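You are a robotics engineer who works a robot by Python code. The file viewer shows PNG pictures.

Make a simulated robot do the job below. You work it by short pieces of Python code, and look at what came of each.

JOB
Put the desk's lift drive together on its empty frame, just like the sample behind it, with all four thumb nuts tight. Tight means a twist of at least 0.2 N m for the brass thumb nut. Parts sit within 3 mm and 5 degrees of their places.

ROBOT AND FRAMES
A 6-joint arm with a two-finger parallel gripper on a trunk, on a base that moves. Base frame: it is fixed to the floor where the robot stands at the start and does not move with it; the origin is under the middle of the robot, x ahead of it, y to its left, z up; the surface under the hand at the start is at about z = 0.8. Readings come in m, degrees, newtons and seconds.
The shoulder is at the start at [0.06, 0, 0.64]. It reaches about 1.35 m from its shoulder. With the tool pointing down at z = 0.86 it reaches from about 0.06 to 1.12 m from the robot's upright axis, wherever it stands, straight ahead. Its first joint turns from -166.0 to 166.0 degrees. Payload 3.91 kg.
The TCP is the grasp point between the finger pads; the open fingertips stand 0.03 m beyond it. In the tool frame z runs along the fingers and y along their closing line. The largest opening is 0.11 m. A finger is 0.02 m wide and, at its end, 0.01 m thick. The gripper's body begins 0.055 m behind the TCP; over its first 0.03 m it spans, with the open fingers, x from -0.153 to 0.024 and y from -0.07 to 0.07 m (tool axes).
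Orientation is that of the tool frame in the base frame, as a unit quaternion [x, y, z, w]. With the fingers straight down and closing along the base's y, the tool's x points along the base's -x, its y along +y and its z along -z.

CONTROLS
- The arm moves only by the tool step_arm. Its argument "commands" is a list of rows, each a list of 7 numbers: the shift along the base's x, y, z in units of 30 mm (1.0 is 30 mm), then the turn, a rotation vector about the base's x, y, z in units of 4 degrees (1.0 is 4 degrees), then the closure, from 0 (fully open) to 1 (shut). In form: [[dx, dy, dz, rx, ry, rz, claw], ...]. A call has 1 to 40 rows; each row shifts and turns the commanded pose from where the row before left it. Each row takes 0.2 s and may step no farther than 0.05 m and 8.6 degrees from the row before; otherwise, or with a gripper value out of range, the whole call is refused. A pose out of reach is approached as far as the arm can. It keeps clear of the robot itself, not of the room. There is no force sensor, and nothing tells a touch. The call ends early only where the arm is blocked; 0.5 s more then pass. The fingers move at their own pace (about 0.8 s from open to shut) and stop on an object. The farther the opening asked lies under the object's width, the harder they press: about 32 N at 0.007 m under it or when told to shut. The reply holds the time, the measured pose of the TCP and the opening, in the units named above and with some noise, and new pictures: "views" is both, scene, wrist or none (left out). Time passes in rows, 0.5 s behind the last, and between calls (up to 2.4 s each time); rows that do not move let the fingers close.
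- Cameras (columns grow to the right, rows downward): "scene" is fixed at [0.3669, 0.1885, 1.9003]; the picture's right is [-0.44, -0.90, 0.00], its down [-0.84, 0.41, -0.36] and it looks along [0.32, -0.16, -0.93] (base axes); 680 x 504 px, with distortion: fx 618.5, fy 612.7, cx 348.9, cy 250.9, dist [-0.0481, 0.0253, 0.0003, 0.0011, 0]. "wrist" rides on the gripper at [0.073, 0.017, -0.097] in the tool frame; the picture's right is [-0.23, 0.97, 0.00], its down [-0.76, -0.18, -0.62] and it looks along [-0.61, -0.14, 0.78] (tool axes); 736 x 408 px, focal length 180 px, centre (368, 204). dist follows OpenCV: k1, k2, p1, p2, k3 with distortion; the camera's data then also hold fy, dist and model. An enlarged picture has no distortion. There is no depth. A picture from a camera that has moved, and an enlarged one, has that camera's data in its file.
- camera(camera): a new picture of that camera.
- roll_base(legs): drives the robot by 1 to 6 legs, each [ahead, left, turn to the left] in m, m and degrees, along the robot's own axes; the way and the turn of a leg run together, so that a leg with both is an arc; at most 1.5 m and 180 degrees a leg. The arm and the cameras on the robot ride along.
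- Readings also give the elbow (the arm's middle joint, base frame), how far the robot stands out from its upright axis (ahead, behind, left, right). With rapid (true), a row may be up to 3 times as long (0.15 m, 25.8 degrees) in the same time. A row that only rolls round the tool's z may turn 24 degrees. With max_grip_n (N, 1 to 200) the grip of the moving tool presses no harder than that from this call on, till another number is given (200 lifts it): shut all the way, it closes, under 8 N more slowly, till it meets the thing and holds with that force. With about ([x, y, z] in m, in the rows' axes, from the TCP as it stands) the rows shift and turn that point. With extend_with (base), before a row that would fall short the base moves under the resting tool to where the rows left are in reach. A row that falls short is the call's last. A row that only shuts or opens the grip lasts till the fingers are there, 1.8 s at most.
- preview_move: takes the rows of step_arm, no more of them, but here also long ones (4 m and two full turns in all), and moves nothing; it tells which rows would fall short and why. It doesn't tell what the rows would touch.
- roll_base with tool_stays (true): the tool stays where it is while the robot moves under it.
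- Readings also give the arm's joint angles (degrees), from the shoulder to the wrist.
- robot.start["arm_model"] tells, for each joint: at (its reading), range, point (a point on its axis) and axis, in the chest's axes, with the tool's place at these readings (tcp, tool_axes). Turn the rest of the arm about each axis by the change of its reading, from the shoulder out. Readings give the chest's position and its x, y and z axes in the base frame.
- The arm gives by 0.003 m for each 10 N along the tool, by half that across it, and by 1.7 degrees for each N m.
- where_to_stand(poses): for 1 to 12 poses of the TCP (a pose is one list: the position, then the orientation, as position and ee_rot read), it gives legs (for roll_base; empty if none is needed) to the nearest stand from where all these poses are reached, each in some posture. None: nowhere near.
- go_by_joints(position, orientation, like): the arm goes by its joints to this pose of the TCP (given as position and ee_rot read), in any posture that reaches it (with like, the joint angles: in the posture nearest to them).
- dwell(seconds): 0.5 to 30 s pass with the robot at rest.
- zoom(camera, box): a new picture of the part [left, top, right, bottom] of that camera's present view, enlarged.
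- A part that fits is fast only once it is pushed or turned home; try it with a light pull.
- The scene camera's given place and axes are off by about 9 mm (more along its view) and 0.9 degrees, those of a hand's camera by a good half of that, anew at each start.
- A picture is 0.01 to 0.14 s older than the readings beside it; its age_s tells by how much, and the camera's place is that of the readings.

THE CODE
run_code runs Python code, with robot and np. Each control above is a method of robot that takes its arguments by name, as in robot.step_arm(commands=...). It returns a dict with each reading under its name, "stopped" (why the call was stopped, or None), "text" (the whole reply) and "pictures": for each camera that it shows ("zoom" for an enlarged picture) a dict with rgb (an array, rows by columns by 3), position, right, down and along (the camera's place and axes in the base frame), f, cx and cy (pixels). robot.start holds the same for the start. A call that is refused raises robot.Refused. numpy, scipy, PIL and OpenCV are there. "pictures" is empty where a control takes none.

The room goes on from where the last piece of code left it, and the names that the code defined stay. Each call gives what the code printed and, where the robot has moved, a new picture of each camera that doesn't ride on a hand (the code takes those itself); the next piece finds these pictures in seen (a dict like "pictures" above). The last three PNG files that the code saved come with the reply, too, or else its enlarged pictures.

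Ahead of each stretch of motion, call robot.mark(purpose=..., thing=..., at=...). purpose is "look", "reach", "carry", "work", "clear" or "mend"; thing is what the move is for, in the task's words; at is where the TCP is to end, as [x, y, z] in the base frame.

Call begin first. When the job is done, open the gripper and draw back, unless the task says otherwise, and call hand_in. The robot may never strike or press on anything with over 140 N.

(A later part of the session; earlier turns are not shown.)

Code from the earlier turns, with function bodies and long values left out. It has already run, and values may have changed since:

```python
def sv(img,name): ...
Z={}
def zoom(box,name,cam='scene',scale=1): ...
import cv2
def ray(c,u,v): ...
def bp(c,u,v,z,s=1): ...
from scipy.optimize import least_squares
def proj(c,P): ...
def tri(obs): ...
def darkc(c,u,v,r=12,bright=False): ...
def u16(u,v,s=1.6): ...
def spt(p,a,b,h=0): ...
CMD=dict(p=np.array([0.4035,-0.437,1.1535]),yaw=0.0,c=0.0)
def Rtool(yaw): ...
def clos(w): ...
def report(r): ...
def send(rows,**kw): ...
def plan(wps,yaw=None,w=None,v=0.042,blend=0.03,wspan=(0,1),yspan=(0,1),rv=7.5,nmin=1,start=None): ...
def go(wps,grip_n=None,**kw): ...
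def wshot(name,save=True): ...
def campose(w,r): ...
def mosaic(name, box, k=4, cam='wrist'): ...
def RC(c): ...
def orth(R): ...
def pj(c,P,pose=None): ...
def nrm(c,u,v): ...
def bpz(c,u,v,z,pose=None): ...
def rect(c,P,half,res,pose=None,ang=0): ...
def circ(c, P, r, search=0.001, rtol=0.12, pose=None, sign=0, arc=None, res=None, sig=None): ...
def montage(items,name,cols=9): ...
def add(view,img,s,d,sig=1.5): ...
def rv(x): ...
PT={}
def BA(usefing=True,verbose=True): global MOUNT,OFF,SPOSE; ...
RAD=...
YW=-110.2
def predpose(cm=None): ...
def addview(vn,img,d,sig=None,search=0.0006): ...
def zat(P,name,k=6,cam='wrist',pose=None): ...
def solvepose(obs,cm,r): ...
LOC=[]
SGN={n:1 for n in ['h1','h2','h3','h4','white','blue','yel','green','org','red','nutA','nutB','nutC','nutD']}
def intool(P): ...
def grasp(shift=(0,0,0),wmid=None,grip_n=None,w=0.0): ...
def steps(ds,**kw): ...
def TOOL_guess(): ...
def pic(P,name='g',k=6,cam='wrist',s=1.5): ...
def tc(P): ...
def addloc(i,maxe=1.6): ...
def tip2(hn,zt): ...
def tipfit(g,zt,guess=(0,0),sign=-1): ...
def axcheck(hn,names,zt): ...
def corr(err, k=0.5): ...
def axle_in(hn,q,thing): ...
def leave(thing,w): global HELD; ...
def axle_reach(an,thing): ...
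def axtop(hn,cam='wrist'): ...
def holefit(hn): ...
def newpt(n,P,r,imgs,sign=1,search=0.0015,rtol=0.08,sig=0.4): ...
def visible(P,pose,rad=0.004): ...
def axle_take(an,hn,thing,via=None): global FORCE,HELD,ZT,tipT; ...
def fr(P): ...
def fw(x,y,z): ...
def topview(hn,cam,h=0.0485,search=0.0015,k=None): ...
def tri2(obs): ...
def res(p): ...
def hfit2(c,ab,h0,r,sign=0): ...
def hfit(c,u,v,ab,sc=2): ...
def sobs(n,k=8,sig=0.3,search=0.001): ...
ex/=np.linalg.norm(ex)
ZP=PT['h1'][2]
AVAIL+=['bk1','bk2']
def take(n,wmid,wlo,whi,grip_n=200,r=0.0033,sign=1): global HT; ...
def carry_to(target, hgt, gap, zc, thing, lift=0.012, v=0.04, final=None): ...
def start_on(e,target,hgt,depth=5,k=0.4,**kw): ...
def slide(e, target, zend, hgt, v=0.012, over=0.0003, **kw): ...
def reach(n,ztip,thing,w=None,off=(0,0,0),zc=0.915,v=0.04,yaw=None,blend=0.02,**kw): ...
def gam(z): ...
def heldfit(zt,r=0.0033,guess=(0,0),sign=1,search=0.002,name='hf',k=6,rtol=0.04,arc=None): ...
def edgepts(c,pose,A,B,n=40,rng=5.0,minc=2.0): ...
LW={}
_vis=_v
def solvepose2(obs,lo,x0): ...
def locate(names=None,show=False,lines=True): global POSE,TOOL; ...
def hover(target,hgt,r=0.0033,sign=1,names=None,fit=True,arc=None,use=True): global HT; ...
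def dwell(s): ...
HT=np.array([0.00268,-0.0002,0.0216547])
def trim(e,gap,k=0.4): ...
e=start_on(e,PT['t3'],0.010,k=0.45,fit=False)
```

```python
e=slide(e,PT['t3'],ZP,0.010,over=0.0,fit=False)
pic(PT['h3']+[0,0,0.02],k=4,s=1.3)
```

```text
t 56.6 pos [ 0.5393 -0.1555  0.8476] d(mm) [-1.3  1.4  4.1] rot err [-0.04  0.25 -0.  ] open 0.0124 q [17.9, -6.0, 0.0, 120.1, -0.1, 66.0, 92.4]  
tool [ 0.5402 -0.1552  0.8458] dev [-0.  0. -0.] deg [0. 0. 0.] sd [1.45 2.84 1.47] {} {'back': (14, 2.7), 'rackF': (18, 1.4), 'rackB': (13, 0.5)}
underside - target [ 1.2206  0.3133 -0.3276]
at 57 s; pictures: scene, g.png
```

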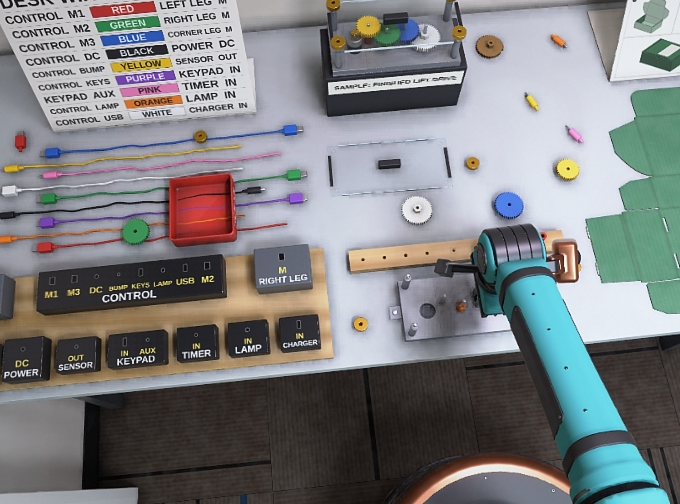

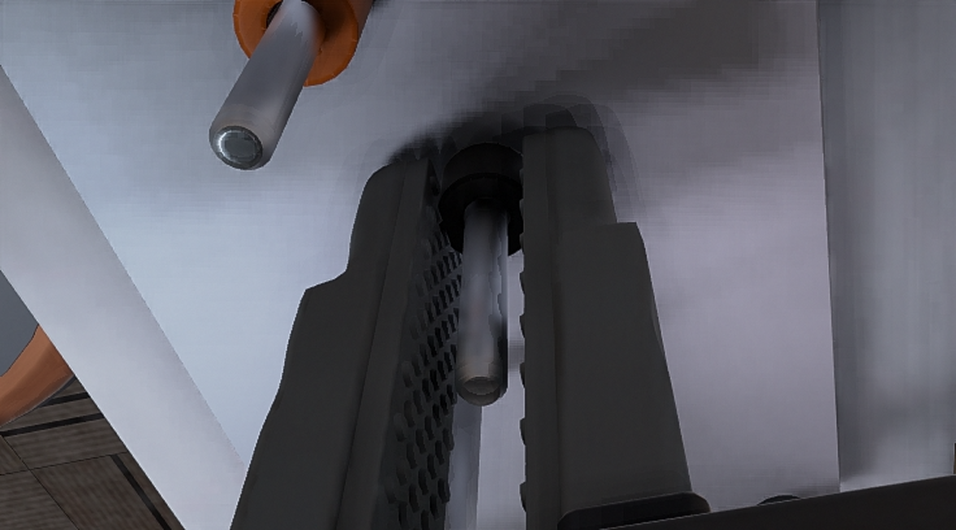

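```python
_sp2=solvepose2
def solvepose2(obs,lo,x0):
    x0=np.array(x0,float)
    if np.linalg.norm(x0)<1e-4:
        x0=np.r_[np.array(CMD['r']['position'])-CMD['p']-OFF-[0,0.0008,0.0005],0,0,0]
    return _sp2(obs,lo,x0)
e=hover(np.r_[PT['h3'][:2],ZP],0.010,fit=False)
if e[2]>1.2: steps([(0,0,-(e[2]-0.3))])
leave('black spacer',0.026)
AVAIL.remove('red')
reach('red',PT['red'][2]-0.014,'red spacer',zc=0.928)
its=[]
for hn in ['h1','h4']:
    zs,qs=topview(hn,'scene',h=0.049);print(hn,'scene',(qs['P']-PT[hn])*1000)
montage(its,'mont.png')
```

```text
tool [ 0.5394 -0.1548  0.847 ] dev [-0.78  0.32  1.2 ] deg [-0.03  0.1  -0.09] sd [1.05 2.85 0.07] {} {'front': (18, 0.0), 'back': (25, 0.2), 'rackF': (18, 0.3), 'rackB': (14, 0.1)}
underside - target [0.389  0.6184 0.8672]
t 57.2 pos [ 0.5397 -0.1537  0.8454] d(mm) [-0.9  3.2  1.9] rot err [-0.04  0.25 -0.  ] open 0.0256 q [17.9, -6.0, 0.0, 120.2, -0.1, 65.9, 92.4]  
t 60.0 pos [ 0.5873 -0.3129  0.8626] d(mm) [-0.9  2.2  2.7] rot err [-0.04  0.25 -0.  ] open 0.0257 q [30.7, 3.8, 0.0, 107.9, -0.1, 68.4, 79.6]  
tool [ 0.5872 -0.3112  0.8605] dev [-0.57  2.1  -1.7 ] deg [ 0.04 -0.12 -2.25] sd [0.14 0.12 0.22] {'bk2': 0.0, 'blue': 0.1} {'right': (4, 1.8), 'rackF': (9, 1.0), 'rackB': (5, 1.5)}
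top in tool [-1.5783  0.9131 15.797 ] tips above plate 16.069948267624866
h1 scene [-0.6635  0.0223 49.    ]
h4 scene [-0.4775  0.363  49.    ]
at 60 s; pictures: scene, g.png, mont.png
```

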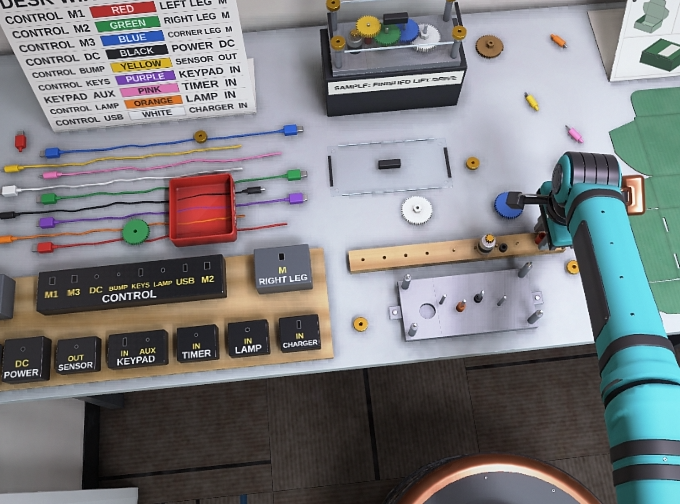

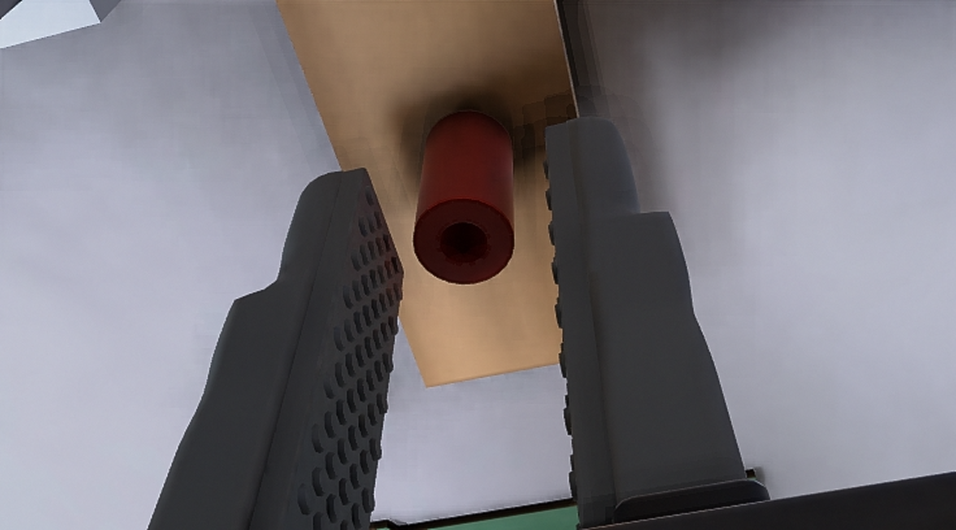

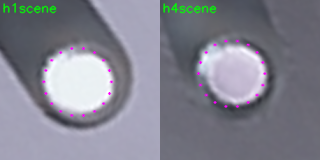

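```python
def rob(r,s=1.5):
    r=np.asarray(r);return np.sign(r)*s*np.sqrt(np.log1p((r/s)**2))
def _mk(x):
    Rt=rv(x[3:])@Rtool(CMD['yaw']);tt=CMD['p']+OFF+x[:3];return (tt+Rt@MOUNT[0],Rt@MOUNT[1]),(tt,Rt)
def xread(): return np.array(CMD['r']['position'])-CMD['p']-OFF-[0,0.0008,0.0006]
def solvep(obs,lo,x0,robust=True):
    def lres(ps): return [((pj(c,P,ps)-uv)*nn).sum(1) for c,P,uv,nn in lo]
    xr=xread()
    def res(y):
        x=y-1;ps,tl=_mk(x*0.001)
        o=np.concatenate([(pj(c,P,ps)[0]-uv)/sg for c,P,uv,sg in obs]+[l/0.8 for l in lres(ps)]+[np.zeros(0)])
        return np.r_[rob(o) if robust else o,(x[:3]*.001-xr)/0.0012,x[3:]/np.array([3,3,1.5])]
    s=least_squares(res,np.array(x0)*1000+1.0,diff_step=None)
    x=(s.x-1)*0.001;cov=np.linalg.inv(s.jac.T@s.jac)*1e-6;ps=_mk(x)[0]
    return (*_mk(x),x,[np.linalg.norm(pj(c,P,ps)[0]-uv) for c,P,uv,sg in obs],np.sqrt(np.diag(cov)),lres(ps))
def locate(extra=(),show=False,lines=True,maxn=6):
    global POSE,TOOL
    x=np.r_[xread(),0,0,0];pose,tool=_mk(x);zs={}
    for n in list(extra or [])+sorted([a for a in AVAIL if a not in (extra or [])],key=lambda n:np.linalg.norm(PT[n]-tool[0])):
        if (PT[n]-pose[0])@pose[1][:,2]<0.03: continue
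        u,v=pj(Z['v3'],PT[n],pose)[0]
        if not(14<u<722 and 14<v<394) or not (n in (extra or []) or _vis(PT[n],pose,0.003)): continue
        dv=pose[0]-PT[n]
        if dv[2]/np.linalg.norm(dv)<0.42: continue
        for m_,z in zs.items():
            uu,vv=pj(z,PT[n],pose)[0]
            if 70<uu<666 and 70<vv<338: zs[n]=z;break
        else: zs[n]=zat(PT[n],'t',pose=pose)
        if len(zs)>=maxn:break
    c=mosaic('lm',[170,0,620,260],k=3) if lines else None
    for it,(sr,rng) in enumerate([(0.0025,7),(0.0012,4),(0.0005,2.5)]):
        obs=[];qs=[];lo=[];ln=[]
        for n,z in zs.items():
            q=circ(z,PT[n],RAD[n],search=sr,rtol=0.02 if it<2 else 0.06,pose=pose,sign=SGN.get(n,0));qs.append(q)
            obs.append((z,PT[n],q['uv'],[3,1,0.5][it]))
        if lines and (it>0 or len(obs)<2):
            for k,(A,B) in LW.items():
                E=edgepts(c,pose,A,B,rng=rng,n=50 if k[:4]=='rack' else 30 if k in('front','back') else 16)
                if len(E)>=4: lo.append((c,*[np.array([e[i] for e in E]) for i in range(3)]));ln.append(k)
        pose,tool,x,e,sd,lr=solvep(obs,lo,x,robust=False if it==0 and not lo and len(obs)<3 else True)
    POSE,TOOL=pose,tool
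    if lines: c['pose']=pose
    LOC.append(dict(cmd=dict(p=CMD['p'].copy(),yaw=CMD['yaw']),tool=tool,pose=pose,r=CMD['r'],obs=[(n,o[0],o[2],k) for n,o,k in zip(zs,obs,e)]))
    print('tool',tool[0],'dev',(x[:3]*1000).round(2),'deg',np.degrees(x[3:]).round(2),'sd',(sd[:3]*1000).round(2),dict(zip(zs,np.round(e,1).tolist())),{k:(len(l),round(float(np.median(np.abs(l))),1)) for k,l in zip(ln,lr)})
    if show and qs: montage([(f"{n} {q['r']*1000:.2f} {k:.1f}",q['vis']) for n,q,k in zip(zs,qs,e)],'mont.png',cols=10)
AVAIL.remove('bk2');print(AVAIL)
locate(['red'],show=True);print(intool(PT['red'])*1000)
```

```text
['white', 'blue', 'yel', 'green', 'nutA', 'nutB', 'nutC', 'nutD', 'r2', 'r3', 'r4', 'r1']
tool [ 0.5874 -0.3145  0.8617] dev [-0.39 -1.12 -0.46] deg [ 0.1   0.09 -0.05] sd [0.1  0.11 0.17] {'red': 2.4, 'blue': 0.0} {'back': (13, 0.3), 'right': (11, 0.2), 'rackF': (12, 1.2), 'rackB': (11, 0.5)}
[ 1.3388 -0.3741 17.039 ]
at 60 s; pictures: mont.png
```

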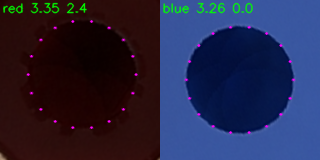

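```python
PT['t1']=PT['h1']+[-0.0004,0.00005,0.049];PT['t4']=PT['h4']+[-0.0003,0.0002,0.049]
PT['red'][2]=ZP+0.030
BIAS=np.array([-0.0004,-0.0001,-0.0005])
take('red',0.021,0.010,0.0145);HELD=(0.007,HT[2],HT[2]+0.028)
carry_to(PT['t1'],0.028,0.005,ZP+0.074,'red spacer',final=[*PT['h1'][:2],ZP+0.028+HT[2]])
e=hover(PT['t1'],0.028)
```

```text
t 60.7 pos [ 0.5877 -0.3128  0.8626] d(mm) [-0.5  2.3  2.7] rot err [-0.01  0.41 -0.  ] open 0.0125 q [30.7, 3.8, 0.0, 107.8, -0.1, 68.5, 79.6]  
tool [ 0.5875 -0.3145  0.8613] dev [-0.33 -1.14 -0.92] deg [ 0.06  0.07 -0.04] sd [0.11 0.12 0.17] {'blue': 0.1} {'back': (13, 0.4), 'right': (12, 0.1), 'rackF': (12, 1.4), 'rackB': (11, 0.4)}
held top in tool [ 1.6886 -0.1214 16.8507] was [ 1.3522 -0.4474 16.8503] r 0.003373223231192592
t 63.4 pos [ 0.5637 -0.0902  0.9128] d(mm) [0.5 2.8 1.3] rot err [-0.01  0.41 -0.  ] open 0.0125 q [10.2, -7.1, 0.0, 113.9, 0.0, 73.3, 100.0]  
tool [ 0.5626 -0.0919  0.9133] dev [-0.27 -0.67 -0.49] deg [0.03 0.13 0.03] sd [0.12 0.12 0.16] {'r4': 2.0, 'r3': 2.5, 'white': 2.3, 'nutB': 0.3} {'front': (7, 0.2), 'back': (27, 0.5), 'left': (16, 0.5), 'rackF': (30, 0.6), 'rackB': (26, 0.1)}
held top in tool [ 1.7804 -0.1772 16.8508] before [ 1.6886 -0.1214 16.8507] r 0.003314554204980692
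underside - target [ 0.0071 -0.4366  5.0082]
at 63 s; pictures: scene, hf.png
```

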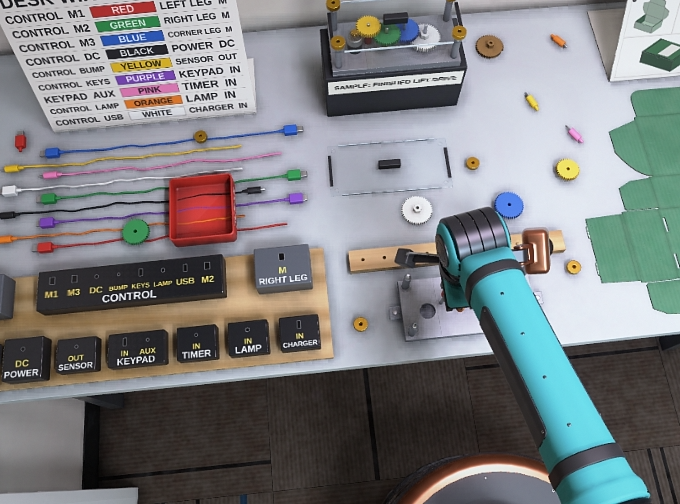

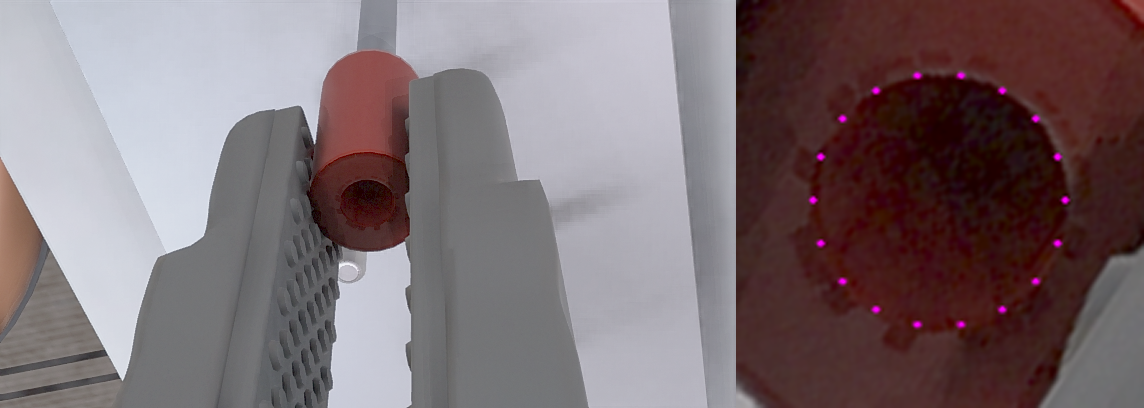

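```python
LW.pop('left');LW.pop('rackF')
e=hover(PT['t1'],0.028,fit=False)
e=start_on(e,PT['t1'],0.028,depth=5.5,k=0.6,use=False)
```

```text
tool [ 0.5626 -0.0915  0.9133] dev [-0.22 -0.27 -0.5 ] deg [-0.03  0.15 -0.  ] sd [0.14 0.14 0.16] {'r4': 0.8, 'r3': 1.4, 'white': 1.6, 'nutB': 0.1} {'front': (7, 0.0), 'back': (27, 0.2), 'rackB': (26, 0.3)}
underside - target [ 0.0431 -0.0882  4.9961]
t 64.8 pos [ 0.5633 -0.0901  0.9043] d(mm) [0.1 3.1 3.3] rot err [-0.01  0.41 -0.  ] open 0.0125 q [10.2, -7.0, 0.0, 114.9, 0.0, 72.3, 100.0]  
tool [ 0.5622 -0.0912  0.9028] dev [-0.56  0.24 -0.45] deg [-0.02  0.15 -0.02] sd [0.12 0.12 0.15] {'r4': 0.9, 'r3': 1.5, 'white': 1.9, 'nutB': 0.0} {'front': (6, 0.1), 'back': (25, 0.3), 'rackB': (23, 0.3)}
held top in tool [ 1.7519 -0.1691 16.8508] before [ 1.7804 -0.1772 16.8508] r 0.0033338717501331747
underside - target [-0.3518  0.2434 -5.4429]
at 65 s; pictures: scene, hf.png
```

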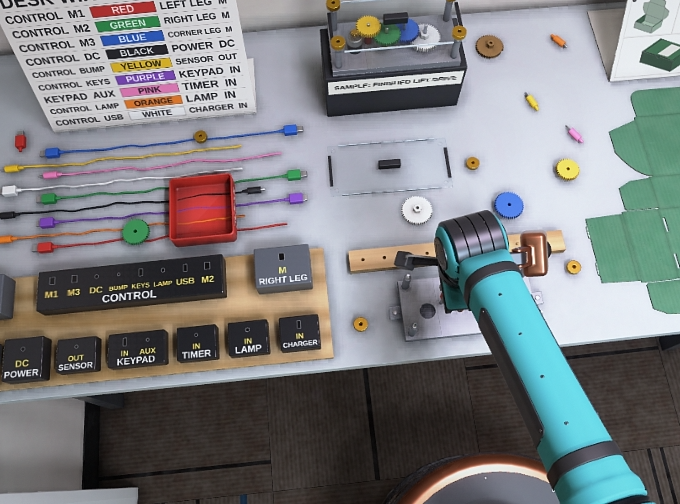

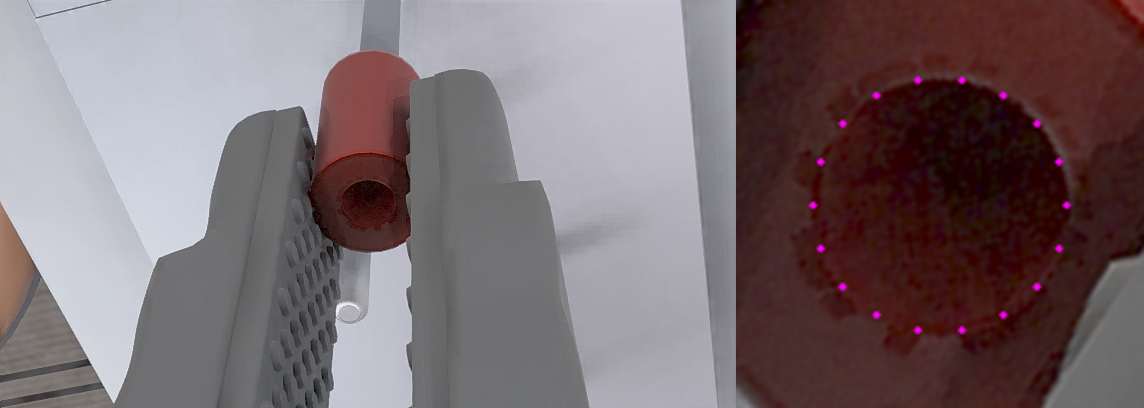

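```python
e=slide(e,PT['t1'],ZP,0.028,over=0.0003,fit=False)
pic(PT['h1']+[0,0,0.02],'p1',k=4,s=1)
assert e[2]<1.5
leave('red spacer',0.026)
reach('mot',ZP+0.027,'motor',w=0.044,zc=0.922,wspan=(0.3,0.7))
```

```text
t 66.1 pos [ 0.5632 -0.09    0.8593] d(mm) [-0.7  3.5  2.2] rot err [-0.13  0.19 -0.  ] open 0.0125 q [10.0, -5.8, 0.0, 118.5, -0.2, 67.4, 100.3]  
tool [ 0.5628 -0.0908  0.8609] dev [-0.66  0.89  1.46] deg [-0.07  0.18 -0.01] sd [0.06 0.11 0.11] {'r4': 1.6, 'r3': 2.6, 'white': 0.2} {'front': (6, 0.1), 'back': (16, 0.2), 'rackB': (19, 0.3)}
underside - target [-0.1864  0.651   1.6013]
Traceback (most recent call last):
  File "code62", line 4, in <module>
    assert e[2]<1.5
           ^^^^^^^^
AssertionError
at 66 s; pictures: scene, p1.png
```

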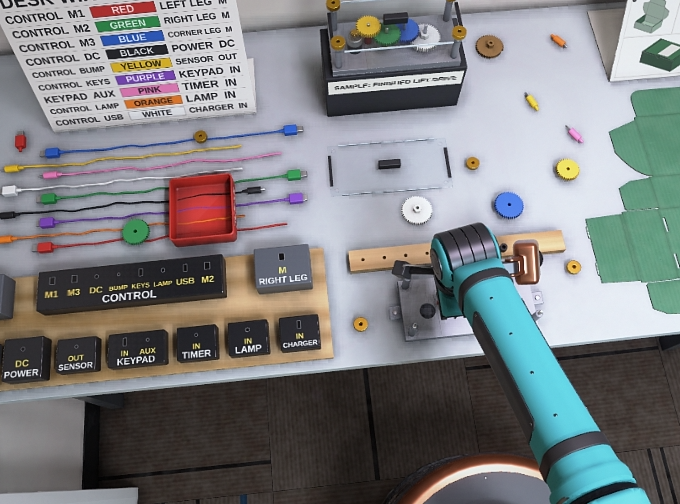

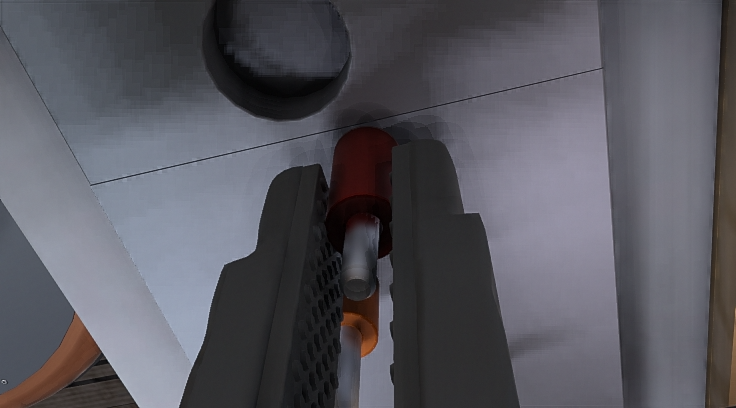

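```python
steps([(0,-0.3,-1.5)])
leave('red spacer',0.026)
reach('mot',ZP+0.027,'motor',w=0.044,zc=0.922,wspan=(0.3,0.7))
for n in ['r2','r3','r4']:
    z=zat(PT[n],'t',k=8,cam='scene');q=circ(z,PT[n],RAD[n],sign=1);print(n,(q['P']-PT[n])*1000)
pic(fw(100,55,20),'s',k=6,cam='scene',s=1.3)
```

```text
t 66.5 pos [ 0.5631 -0.0901  0.8593] d(mm) [-0.8  3.7  3.7] rot err [-0.04  0.25 -0.  ] open 0.0125 q [10.1, -5.8, 0.0, 118.5, -0.1, 67.3, 100.1]  
t 67.2 pos [ 0.5627 -0.0904  0.8572] d(mm) [-1.2  3.4  1.6] rot err [0.03 0.16 0.09] open 0.0265 q [10.2, -5.8, 0.0, 118.7, 0.1, 67.1, 100.0]  
t 69.6 pos [ 0.6201 -0.2101  0.8708] d(mm) [-0.5  3.9  1.2] rot err [0.09 0.07 0.09] open 0.0431 q [20.7, 2.0, 0.0, 108.9, 0.1, 69.0, 89.5]  
tool [ 0.6193 -0.2115  0.8713] dev [-0.87  0.7  -0.63] deg [ 0.15 -0.05 -0.08] sd [0.06 0.18 0.05] {'blue': 0.3, 'nutB': 0.2} {'front': (19, 0.1), 'back': (18, 0.3), 'rackB': (12, 0.4)}
top in tool [-0.6221  0.7171 11.8811] tips above plate 26.865310339148518
r2 [0.0125 0.0136 0.    ]
r3 [0.0053 0.0082 0.    ]
r4 [0.0511 0.0563 0.    ]
at 70 s; pictures: scene, g.png, s.png
```

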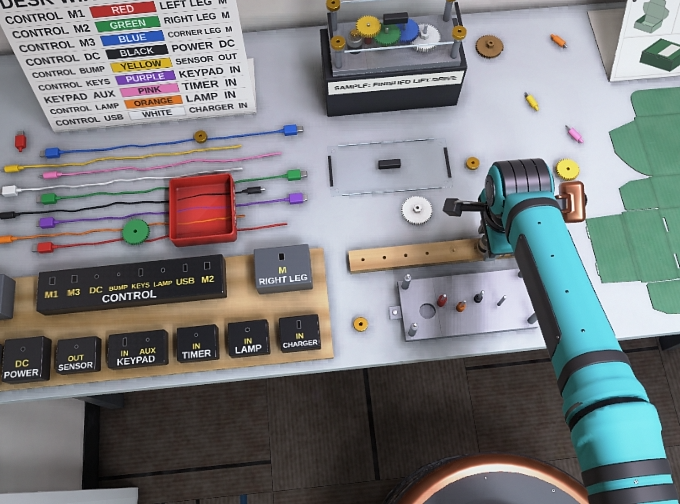

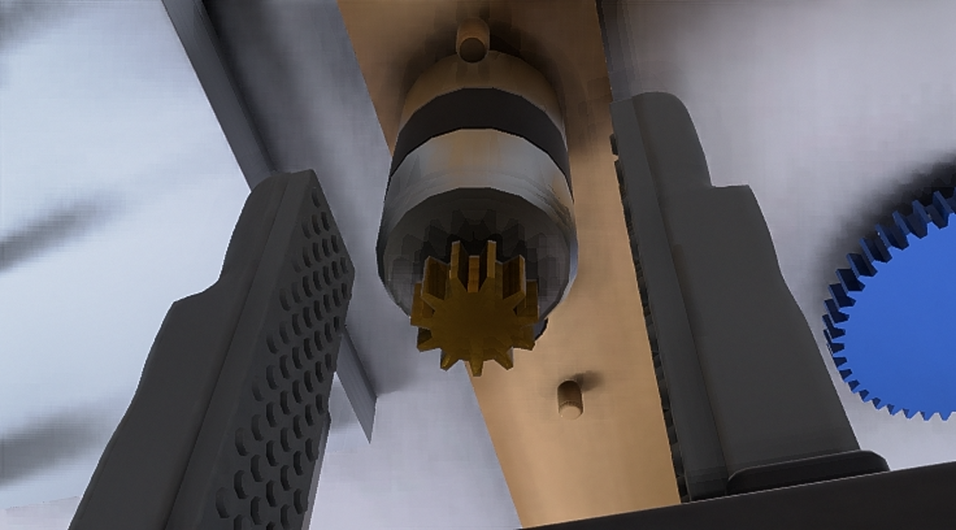

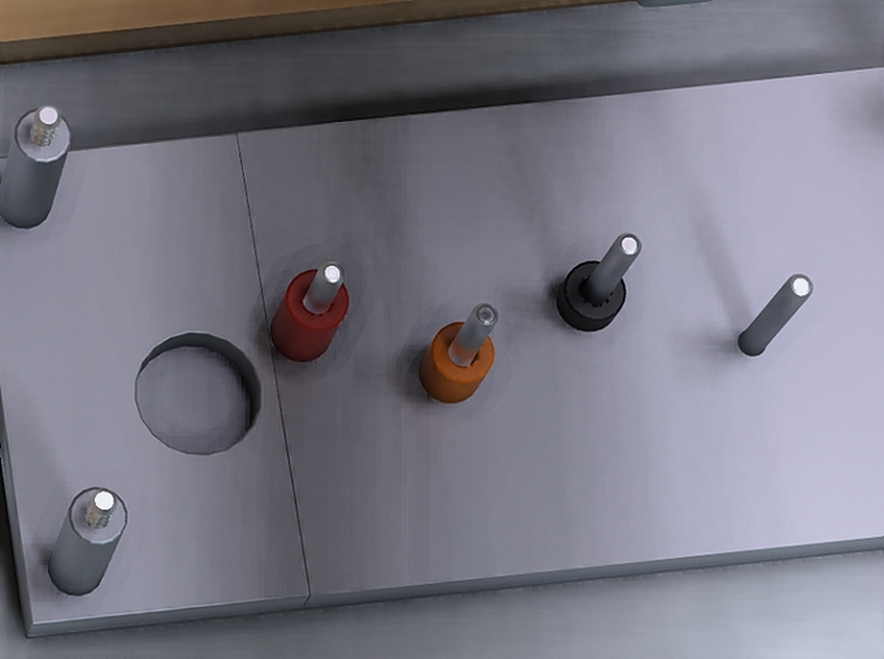

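```python
t=intool(PT['mot']);d=TOOL[1][:,1]*t[1]*0.8;d[2]=0
r=grasp(np.zeros(3))
locate()
t=intool(PT['pin']);print('pinion top in tool',t*1000)
z=gam(zat(PT['mot'],'hf',k=4,pose=POSE))
out=[]
for zt,half in [(t[2],0.017),(t[2]+0.0134,0.017),(t[2]+0.0567,0.017)]:
    P=TOOL[0]+TOOL[1]@np.array([t[0],0,zt]);im,n=rect(z,P,half,0.00007,POSE,ang=YW+180)
    for rr in (8.4,14): cv2.circle(im,(n,n),int(rr/0.07),(255,0,255),1,cv2.LINE_AA)
    out.append(im)
sv(np.hstack(out),'hf.png')
```

```text
t 70.3 pos [ 0.6201 -0.2102  0.8708] d(mm) [-0.5  3.8  1.2] rot err [0.19 0.13 0.09] open 0.0266 q [20.7, 2.1, 0.0, 108.8, 0.1, 69.1, 89.5]  
tool [ 0.6196 -0.2117  0.8708] dev [-0.52  0.51 -1.14] deg [ 0.18  0.02 -0.06] sd [0.06 0.16 0.05] {'blue': 0.5, 'nutB': 0.1} {'front': (19, 0.2), 'back': (19, 0.4), 'right': (5, 0.1), 'rackB': (12, 0.4)}
pinion top in tool [-0.5233  0.1245 -2.083 ]
at 70 s; pictures: scene, hf.png
```

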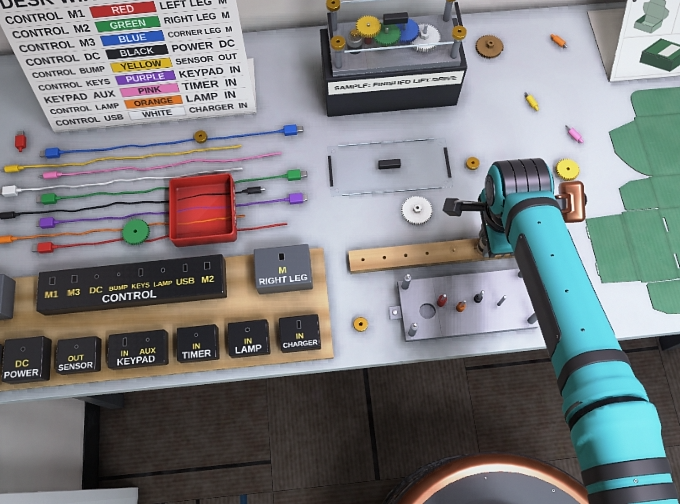

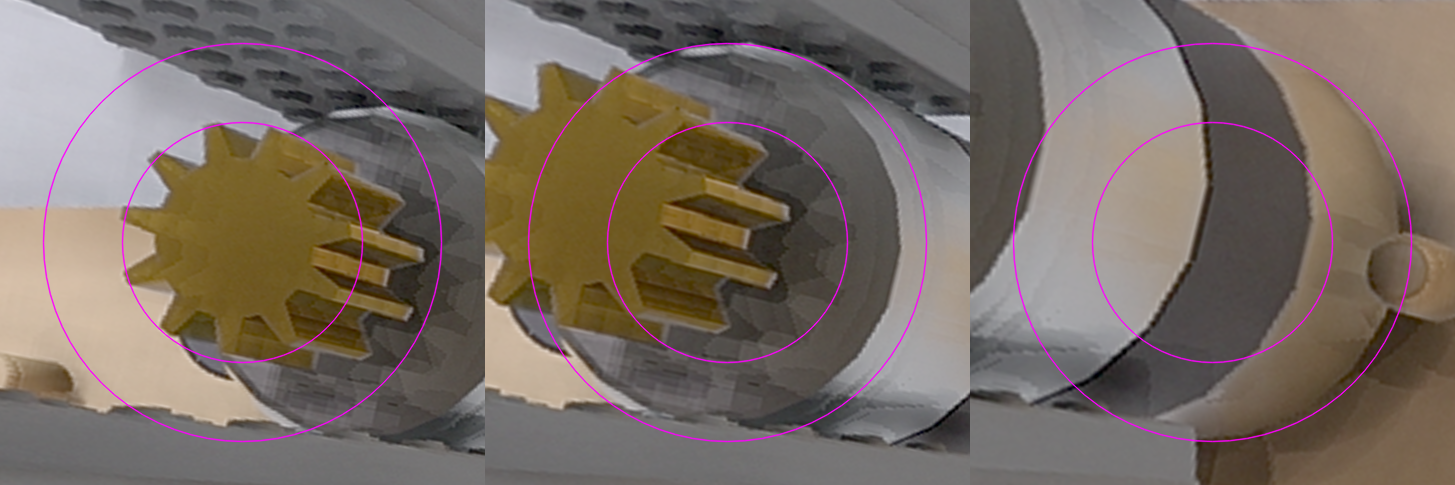

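```python
HT=np.array([-0.00087,-0.0001,t[2]]);HM=0.0567;HELD=(0.014,HT[2],HT[2]+HM)
carry_to(PT['mh'],HM,0.005,ZP+0.066,'motor',lift=0.014,final=[*PT['mh'][:2],ZP+0.0445+HT[2]])
e=hover(PT['mh'],HM,fit=False)
def motorview():
    z=gam(zat(PT['mh']+[0,0,0.01],'hf',k=4,pose=POSE));out=[]
    for zt,half in [(HT[2],0.017),(HT[2]+HM,0.017)]:
        P=TOOL[0]+TOOL[1]@np.array([HT[0],HT[1],zt]);im,n=rect(z,P,half,0.00007,POSE,ang=YW+180)
        for rr in (8.1,13.4): cv2.circle(im,(n,n),int(rr/0.07),(255,0,255),1,cv2.LINE_AA)
        out.append(im)
    im,n=rect(z,PT['mh'],0.017,0.00007,POSE,ang=YW+180);cv2.circle(im,(n,n),int(14.6/0.07),(255,0,255),1,cv2.LINE_AA);out.append(im)
    sv(np.hstack(out),'hf.png');sv(z['rgb'],'g.png')
motorview()
```

```text
t 73.1 pos [ 0.5608 -0.0574  0.8724] d(mm) [-1.3  4.2  0.1] rot err [0.19 0.13 0.09] open 0.0266 q [6.6, -6.9, 0.0, 118.1, 0.1, 68.8, 103.6]  
tool [ 0.5603 -0.058   0.872 ] dev [-1.4   1.92 -2.52] deg [ 0.09  0.04 -0.01] sd [0.09 0.13 0.24] {'r4': 1.3, 'r3': 2.0, 'r2': 2.8, 'white': 0.2} {'back': (13, 0.1), 'rackB': (21, 0.2)}
underside - target [-1.0398  2.1129  2.977 ]
at 73 s; pictures: scene, hf.png, g.png
```

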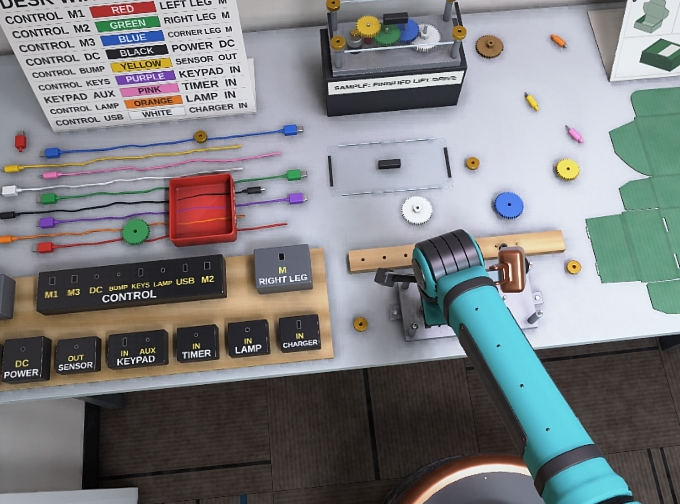

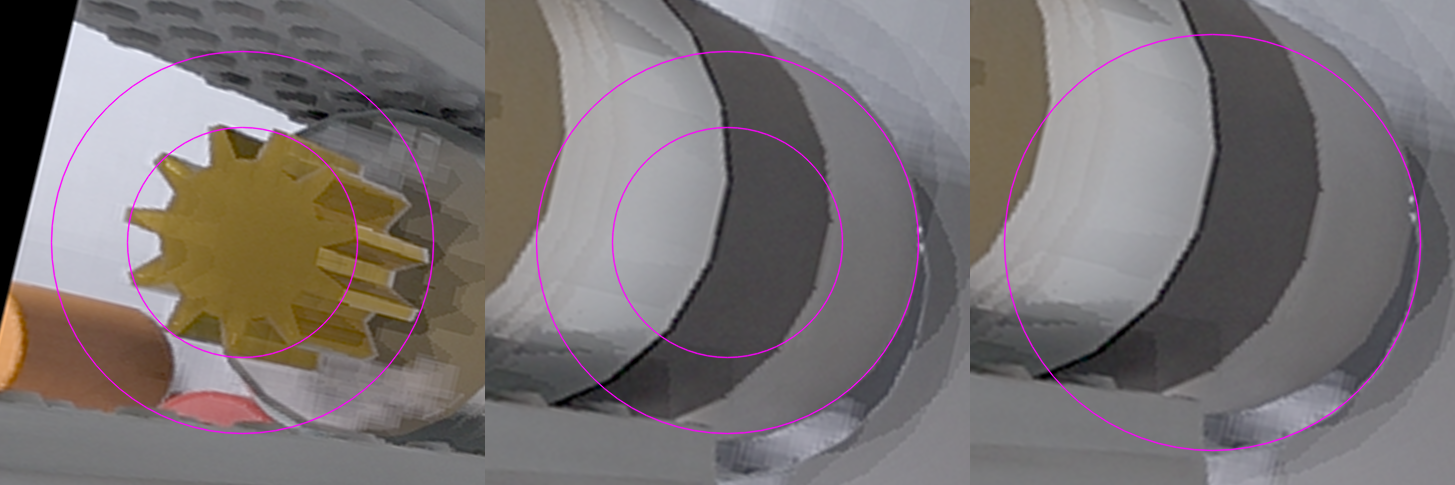

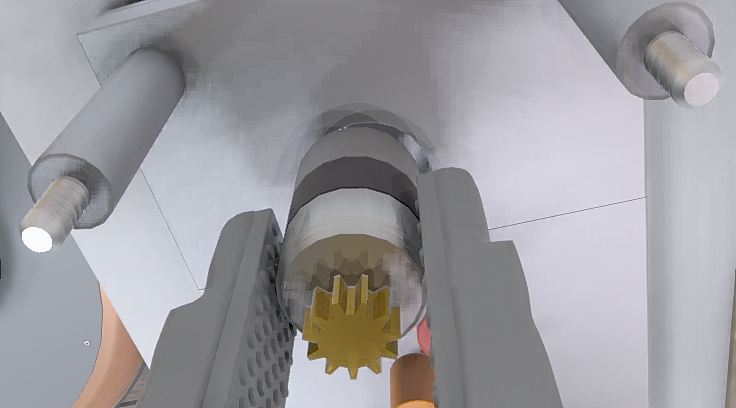

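```python
trim(e,1.5,k=0.45)
e=hover(PT['mh'],HM,fit=False);motorview()
```

```text
t 73.8 pos [ 0.5613 -0.0588  0.8713] d(mm) [-1.3  4.2  0.5] rot err [0.19 0.13 0.09] open 0.0266 q [6.8, -6.7, 0.0, 118.0, 0.1, 68.7, 103.4]  
tool [ 0.5614 -0.0598  0.8711] dev [-0.75  1.4  -1.94] deg [ 0.09  0.03 -0.02] sd [0.09 0.13 0.24] {'r4': 1.1, 'r3': 1.8, 'r2': 2.7, 'white': 0.3} {'back': (12, 0.2), 'rackB': (21, 0.3)}
underside - target [0.1182 0.2463 2.0774]
at 74 s; pictures: scene, hf.png, g.png
```

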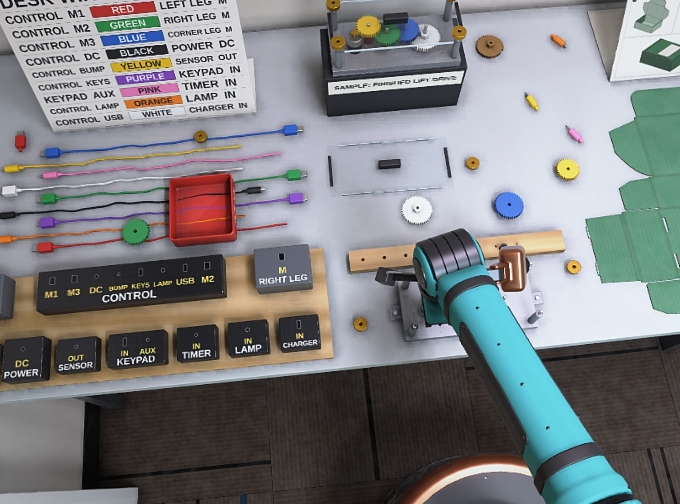

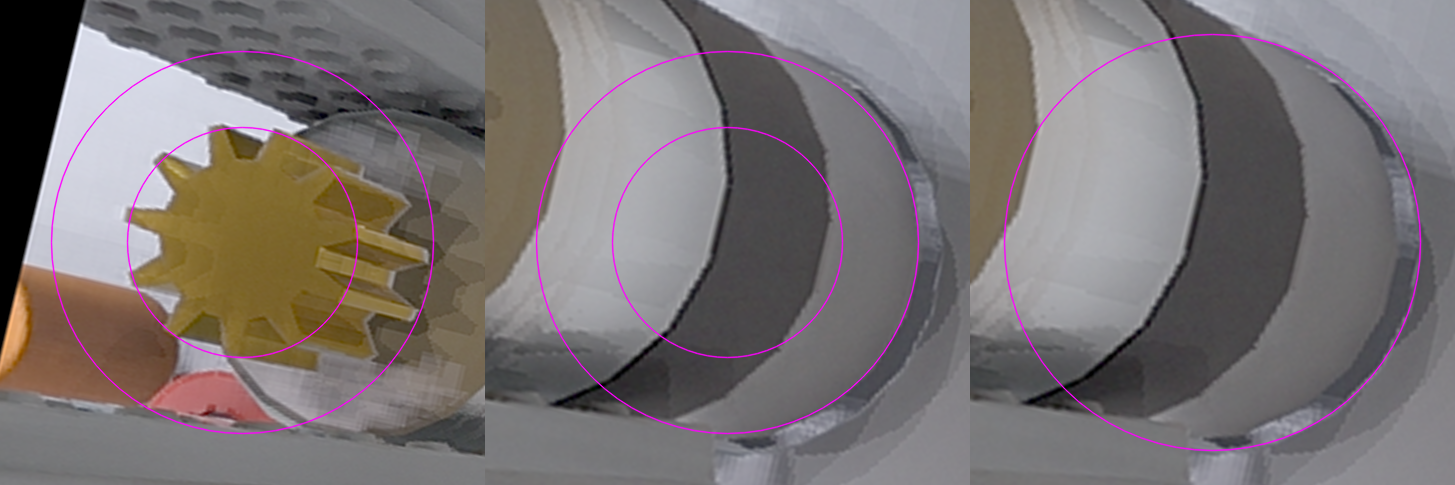

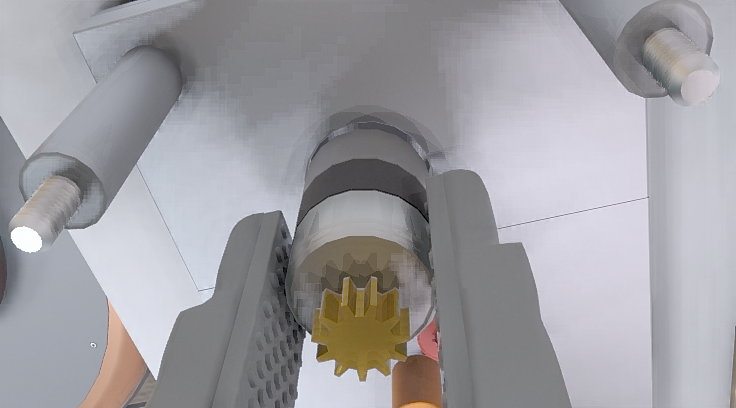

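```python
robot.mark(purpose='work',thing='motor',at=[*PT['mh'][:2],ZP+0.0445+HT[2]])
c=corr(e,0.4)
steps([(c[0],c[1],-1),(0,0,-2),(0,0,-3),(0,0,-4.5),(0,0,-4.5),(0,0,-2.8)])
e=hover(PT['mh'],HM,fit=False);motorview()
print('pinion top above plate',(TOOL[0][2]-HT[2]-ZP)*1000)
```

```text
t 75.2 pos [ 0.5616 -0.0593  0.856 ] d(mm) [-0.6  3.4  3. ] rot err [0.09 0.07 0.09] open 0.0266 q [6.8, -6.3, 0.0, 119.2, 0.1, 67.1, 103.4]  
tool [ 0.5618 -0.0606  0.8564] dev [-0.04  0.39  1.12] deg [ 0.11  0.07 -0.01] sd [0.08 0.1  0.2 ] {'r4': 1.6, 'r3': 2.5, 'r2': 3.6, 'white': 0.2} {'back': (10, 0.1), 'rackB': (19, 0.2)}
underside - target [  0.4462  -0.5166 -12.6626]
pinion top above plate 44.031295170012584
at 75 s; pictures: scene, hf.png, g.png
```

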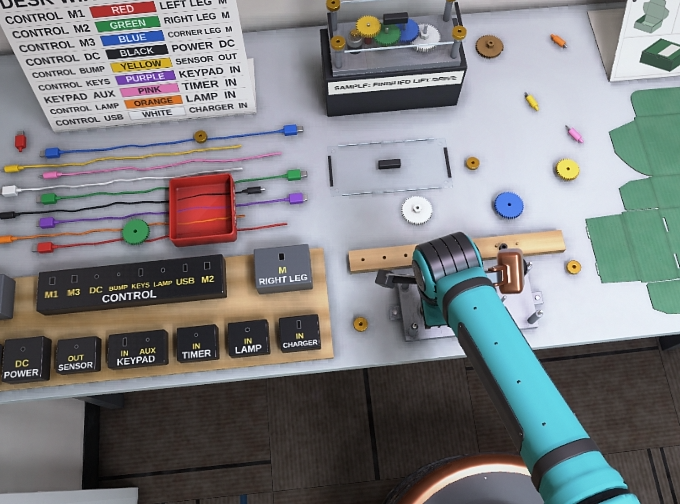

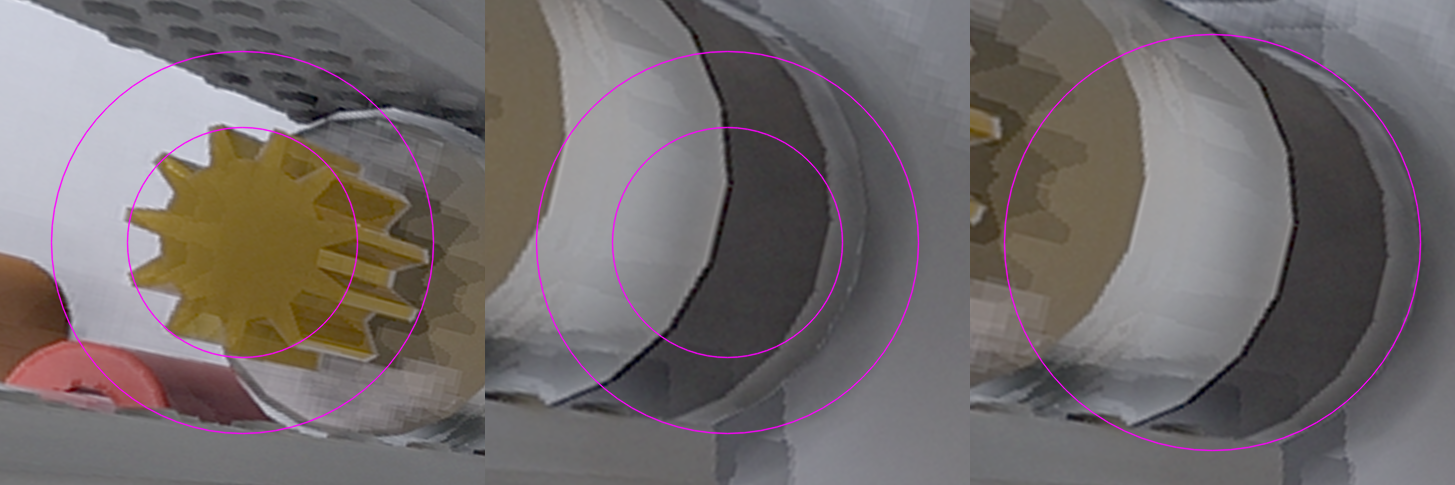

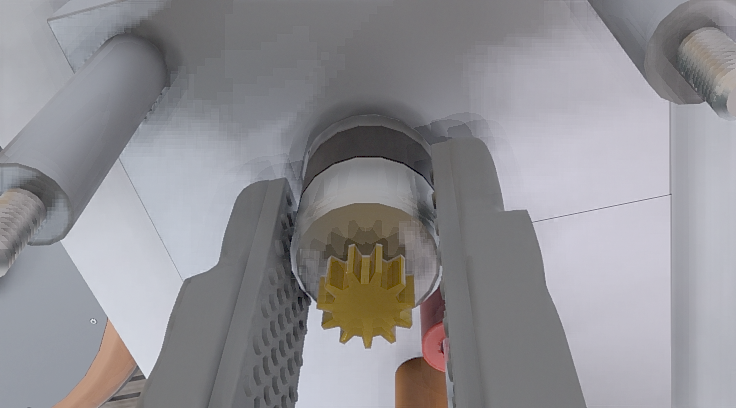

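```python
def solvep(obs,lo,x0,robust=True):
    def lres(ps): return [((pj(c,P,ps)-uv)*nn).sum(1) for c,P,uv,nn in lo]
    xr=xread()
    def res(y):
        x=y-1;ps,tl=_mk(x*0.001)
        o=np.concatenate([(pj(c,P,ps)[0]-uv)/sg for c,P,uv,sg in obs]+[np.zeros(0)]);l=np.concatenate([l/0.8 for l in lres(ps)]+[np.zeros(0)])
        return np.r_[rob(o,2) if robust else o,rob(l)*0.3,(x[:3]*.001-xr)/0.0012,x[3:]/np.array([3,3,1.5])]
    s=least_squares(res,np.array(x0)*1000+1.0,diff_step=None)
    x=(s.x-1)*0.001;cov=np.linalg.inv(s.jac.T@s.jac)*1e-6;ps=_mk(x)[0]
    return (*_mk(x),x,[np.linalg.norm(pj(c,P,ps)[0]-uv) for c,P,uv,sg in obs],np.sqrt(np.diag(cov)),lres(ps))
e=hover(PT['mh'],HM,fit=False)
leave('motor',0.040)
BIAS=np.array([-0.0006,0.0002,-0.001])
reach('bk2',ZP+0.0055,'second black spacer',off=ex*0.004,w=0.026,zc=0.922,wspan=(0.3,0.65))
```

```text
tool [ 0.5616 -0.0604  0.8563] dev [-0.28  0.57  1.01] deg [0.01 0.04 0.01] sd [0.08 0.1  0.22] {'r4': 0.1, 'r3': 0.2, 'r2': 0.0, 'white': 0.1} {'back': (10, 0.8), 'rackB': (19, 1.0)}
underside - target [  0.2484  -0.4314 -12.7714]
t 75.8 pos [ 0.562  -0.0583  0.8541] d(mm) [-0.2  4.4  1.1] rot err [0.12 0.23 0.09] open 0.0399 q [6.8, -6.2, 0.0, 119.4, 0.1, 66.8, 103.4]  
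t 78.6 pos [ 0.6016 -0.2474  0.8491] d(mm) [-2.3  2.9  0.5] rot err [0.   0.   0.09] open 0.027 q [24.5, 2.5, 0.0, 110.7, 0.0, 66.5, 85.6]  
tool [ 0.6027 -0.2487  0.8492] dev [-0.78 -0.18 -1.77] deg [-0.04 -0.12  0.03] sd [0.09 0.22 0.14] {'blue': 0.2, 'nutB': 0.1} {'front': (8, 0.4), 'back': (18, 0.2), 'right': (11, 0.4), 'rackB': (10, 0.9)}
top in tool [ 4.413  -0.0096 22.9521] tips above plate 4.734066659245695
at 79 s; pictures: scene, g.png
```

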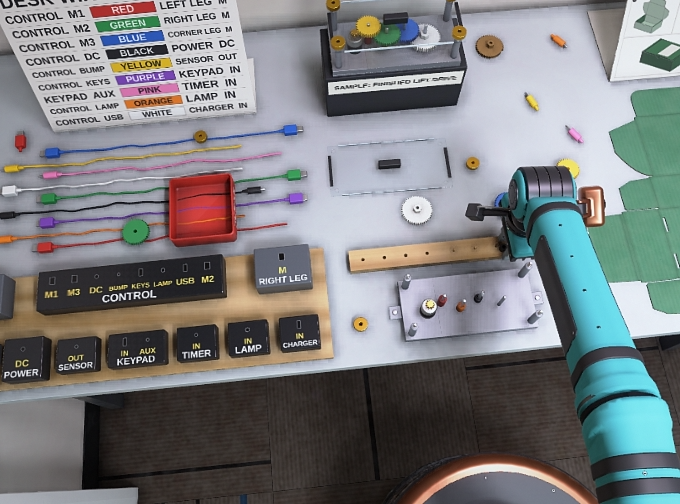

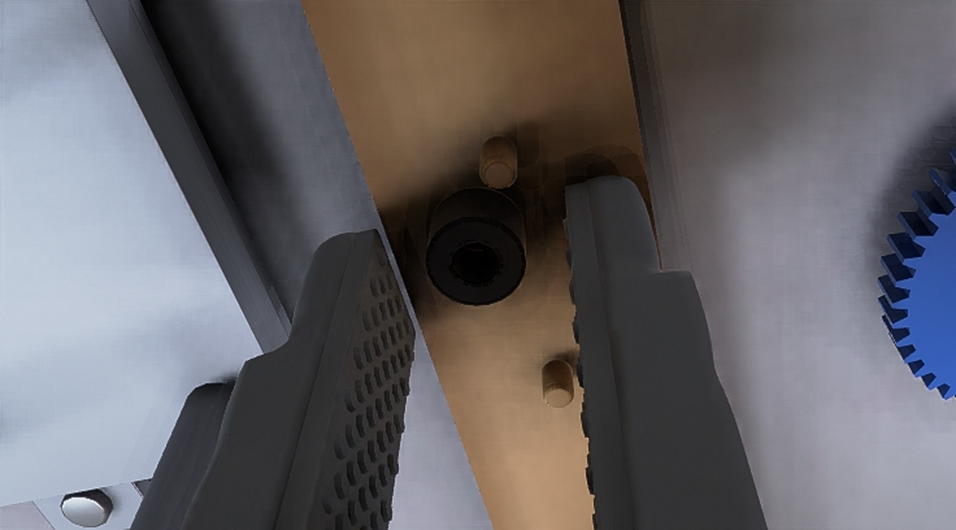

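```python
take('bk2',0.021,0.010,0.0145);HELD=(0.012,HT[2],HT[2]+0.010)
its=[];zs,qs=topview('h4','scene',h=0.049);print('t4 scene',(qs['P']-PT['h4'])*1000)
carry_to(PT['t4'],0.010,0.005,ZP+0.072,'second black spacer',final=[*PT['h4'][:2],ZP+0.010+HT[2]])
e=hover(PT['t4'],0.010,r=0.0069,arc=(200,290),use=False)
```

```text
t 79.1 pos [ 0.6041 -0.2476  0.8496] d(mm) [0.2 2.7 1. ] rot err [0.   0.   0.09] open 0.0126 q [24.5, 2.5, 0.0, 110.6, 0.0, 66.7, 85.6]  
tool [ 0.6031 -0.2481  0.8494] dev [-0.34  0.37 -1.53] deg [ 0.01 -0.06  0.03] sd [0.09 0.22 0.14] {'blue': 0.2, 'nutB': 0.1} {'front': (8, 0.4), 'back': (21, 0.2), 'right': (12, 0.4), 'rackB': (12, 0.9)}
held top in tool [ 4.1839 -0.2248 23.1885] was [ 3.737  -0.2069 23.1885] r 0.0034015685620722613
t4 scene [-0.5109  0.403  49.    ]
t 81.5 pos [ 0.5122 -0.1849  0.9018] d(mm) [-1.8  3.6  1.5] rot err [0.   0.   0.09] open 0.0126 q [22.3, -9.1, 0.0, 117.1, 0.0, 72.0, 87.8]  
tool [ 0.5121 -0.1858  0.901 ] dev [-1.53  0.96 -1.57] deg [-0.04 -0.06  0.03] sd [0.13 0.4  0.25] {'blue': 0.3, 'nutB': 0.1} {'front': (24, 0.1), 'back': (26, 0.2), 'rackB': (27, 0.3)}
held top in tool [ 4.0241 -0.2262 23.1885] before [ 4.1839 -0.2248 23.1885] r 0.006978451169367723
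underside - target [-0.8968  0.7408  4.4268]
at 81 s; pictures: scene, hf.png
```

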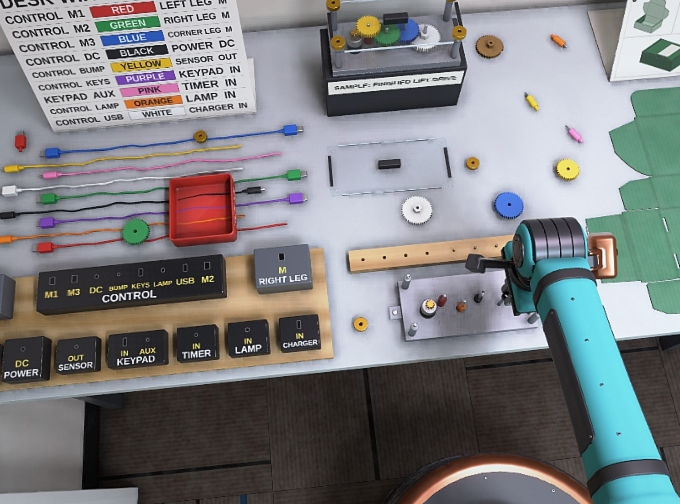

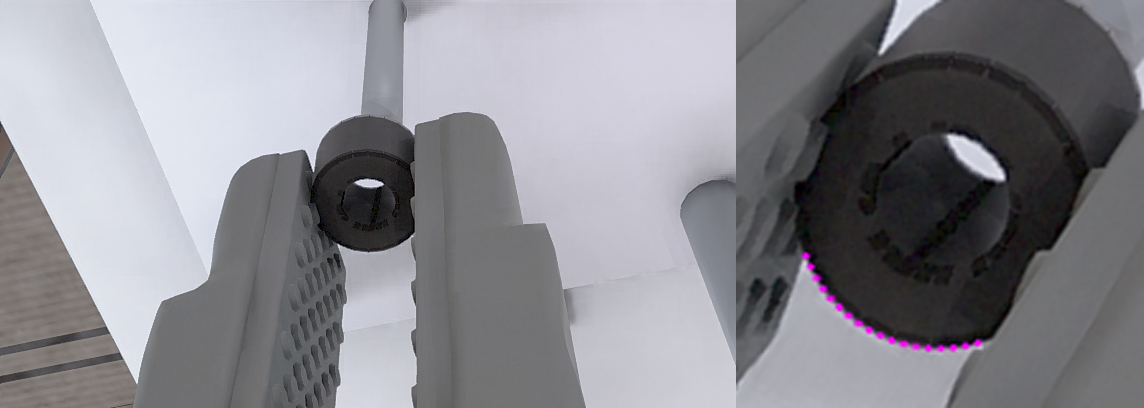

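```python
Z['g']=zat(PT['h4'],'g',pose=POSE);dh=holefit('h4')
e[:2]-=np.clip(dh[:2]*1000,-0.4,0.4)*0.7
DEV0=np.array([-0.5,0.4])
e=start_on(e,PT['t4'],0.010,depth=5.5,k=0.5,r=0.0069,arc=(200,290),use=False)
```

```text
hole seen - map [0.1016 0.2675 0.    ]
t 82.9 pos [ 0.5118 -0.1868  0.8926] d(mm) [-2.7  2.   2.2] rot err [0.03 0.16 0.09] open 0.0126 q [22.4, -8.8, 0.0, 117.8, 0.0, 70.9, 87.7]  
tool [ 0.5127 -0.1867  0.8917] dev [-1.32  0.3  -0.98] deg [-0.03 -0.03  0.03] sd [0.22 0.39 0.27] {'blue': 0.0} {'front': (23, 0.1), 'back': (26, 0.3), 'rackB': (25, 0.3)}
held top in tool [ 4.012  -0.2253 23.1885] before [ 4.1839 -0.2248 23.1885] r 0.006960887371337937
underside - target [-0.2483 -0.1875 -4.9089]
at 83 s; pictures: scene, hf.png
```

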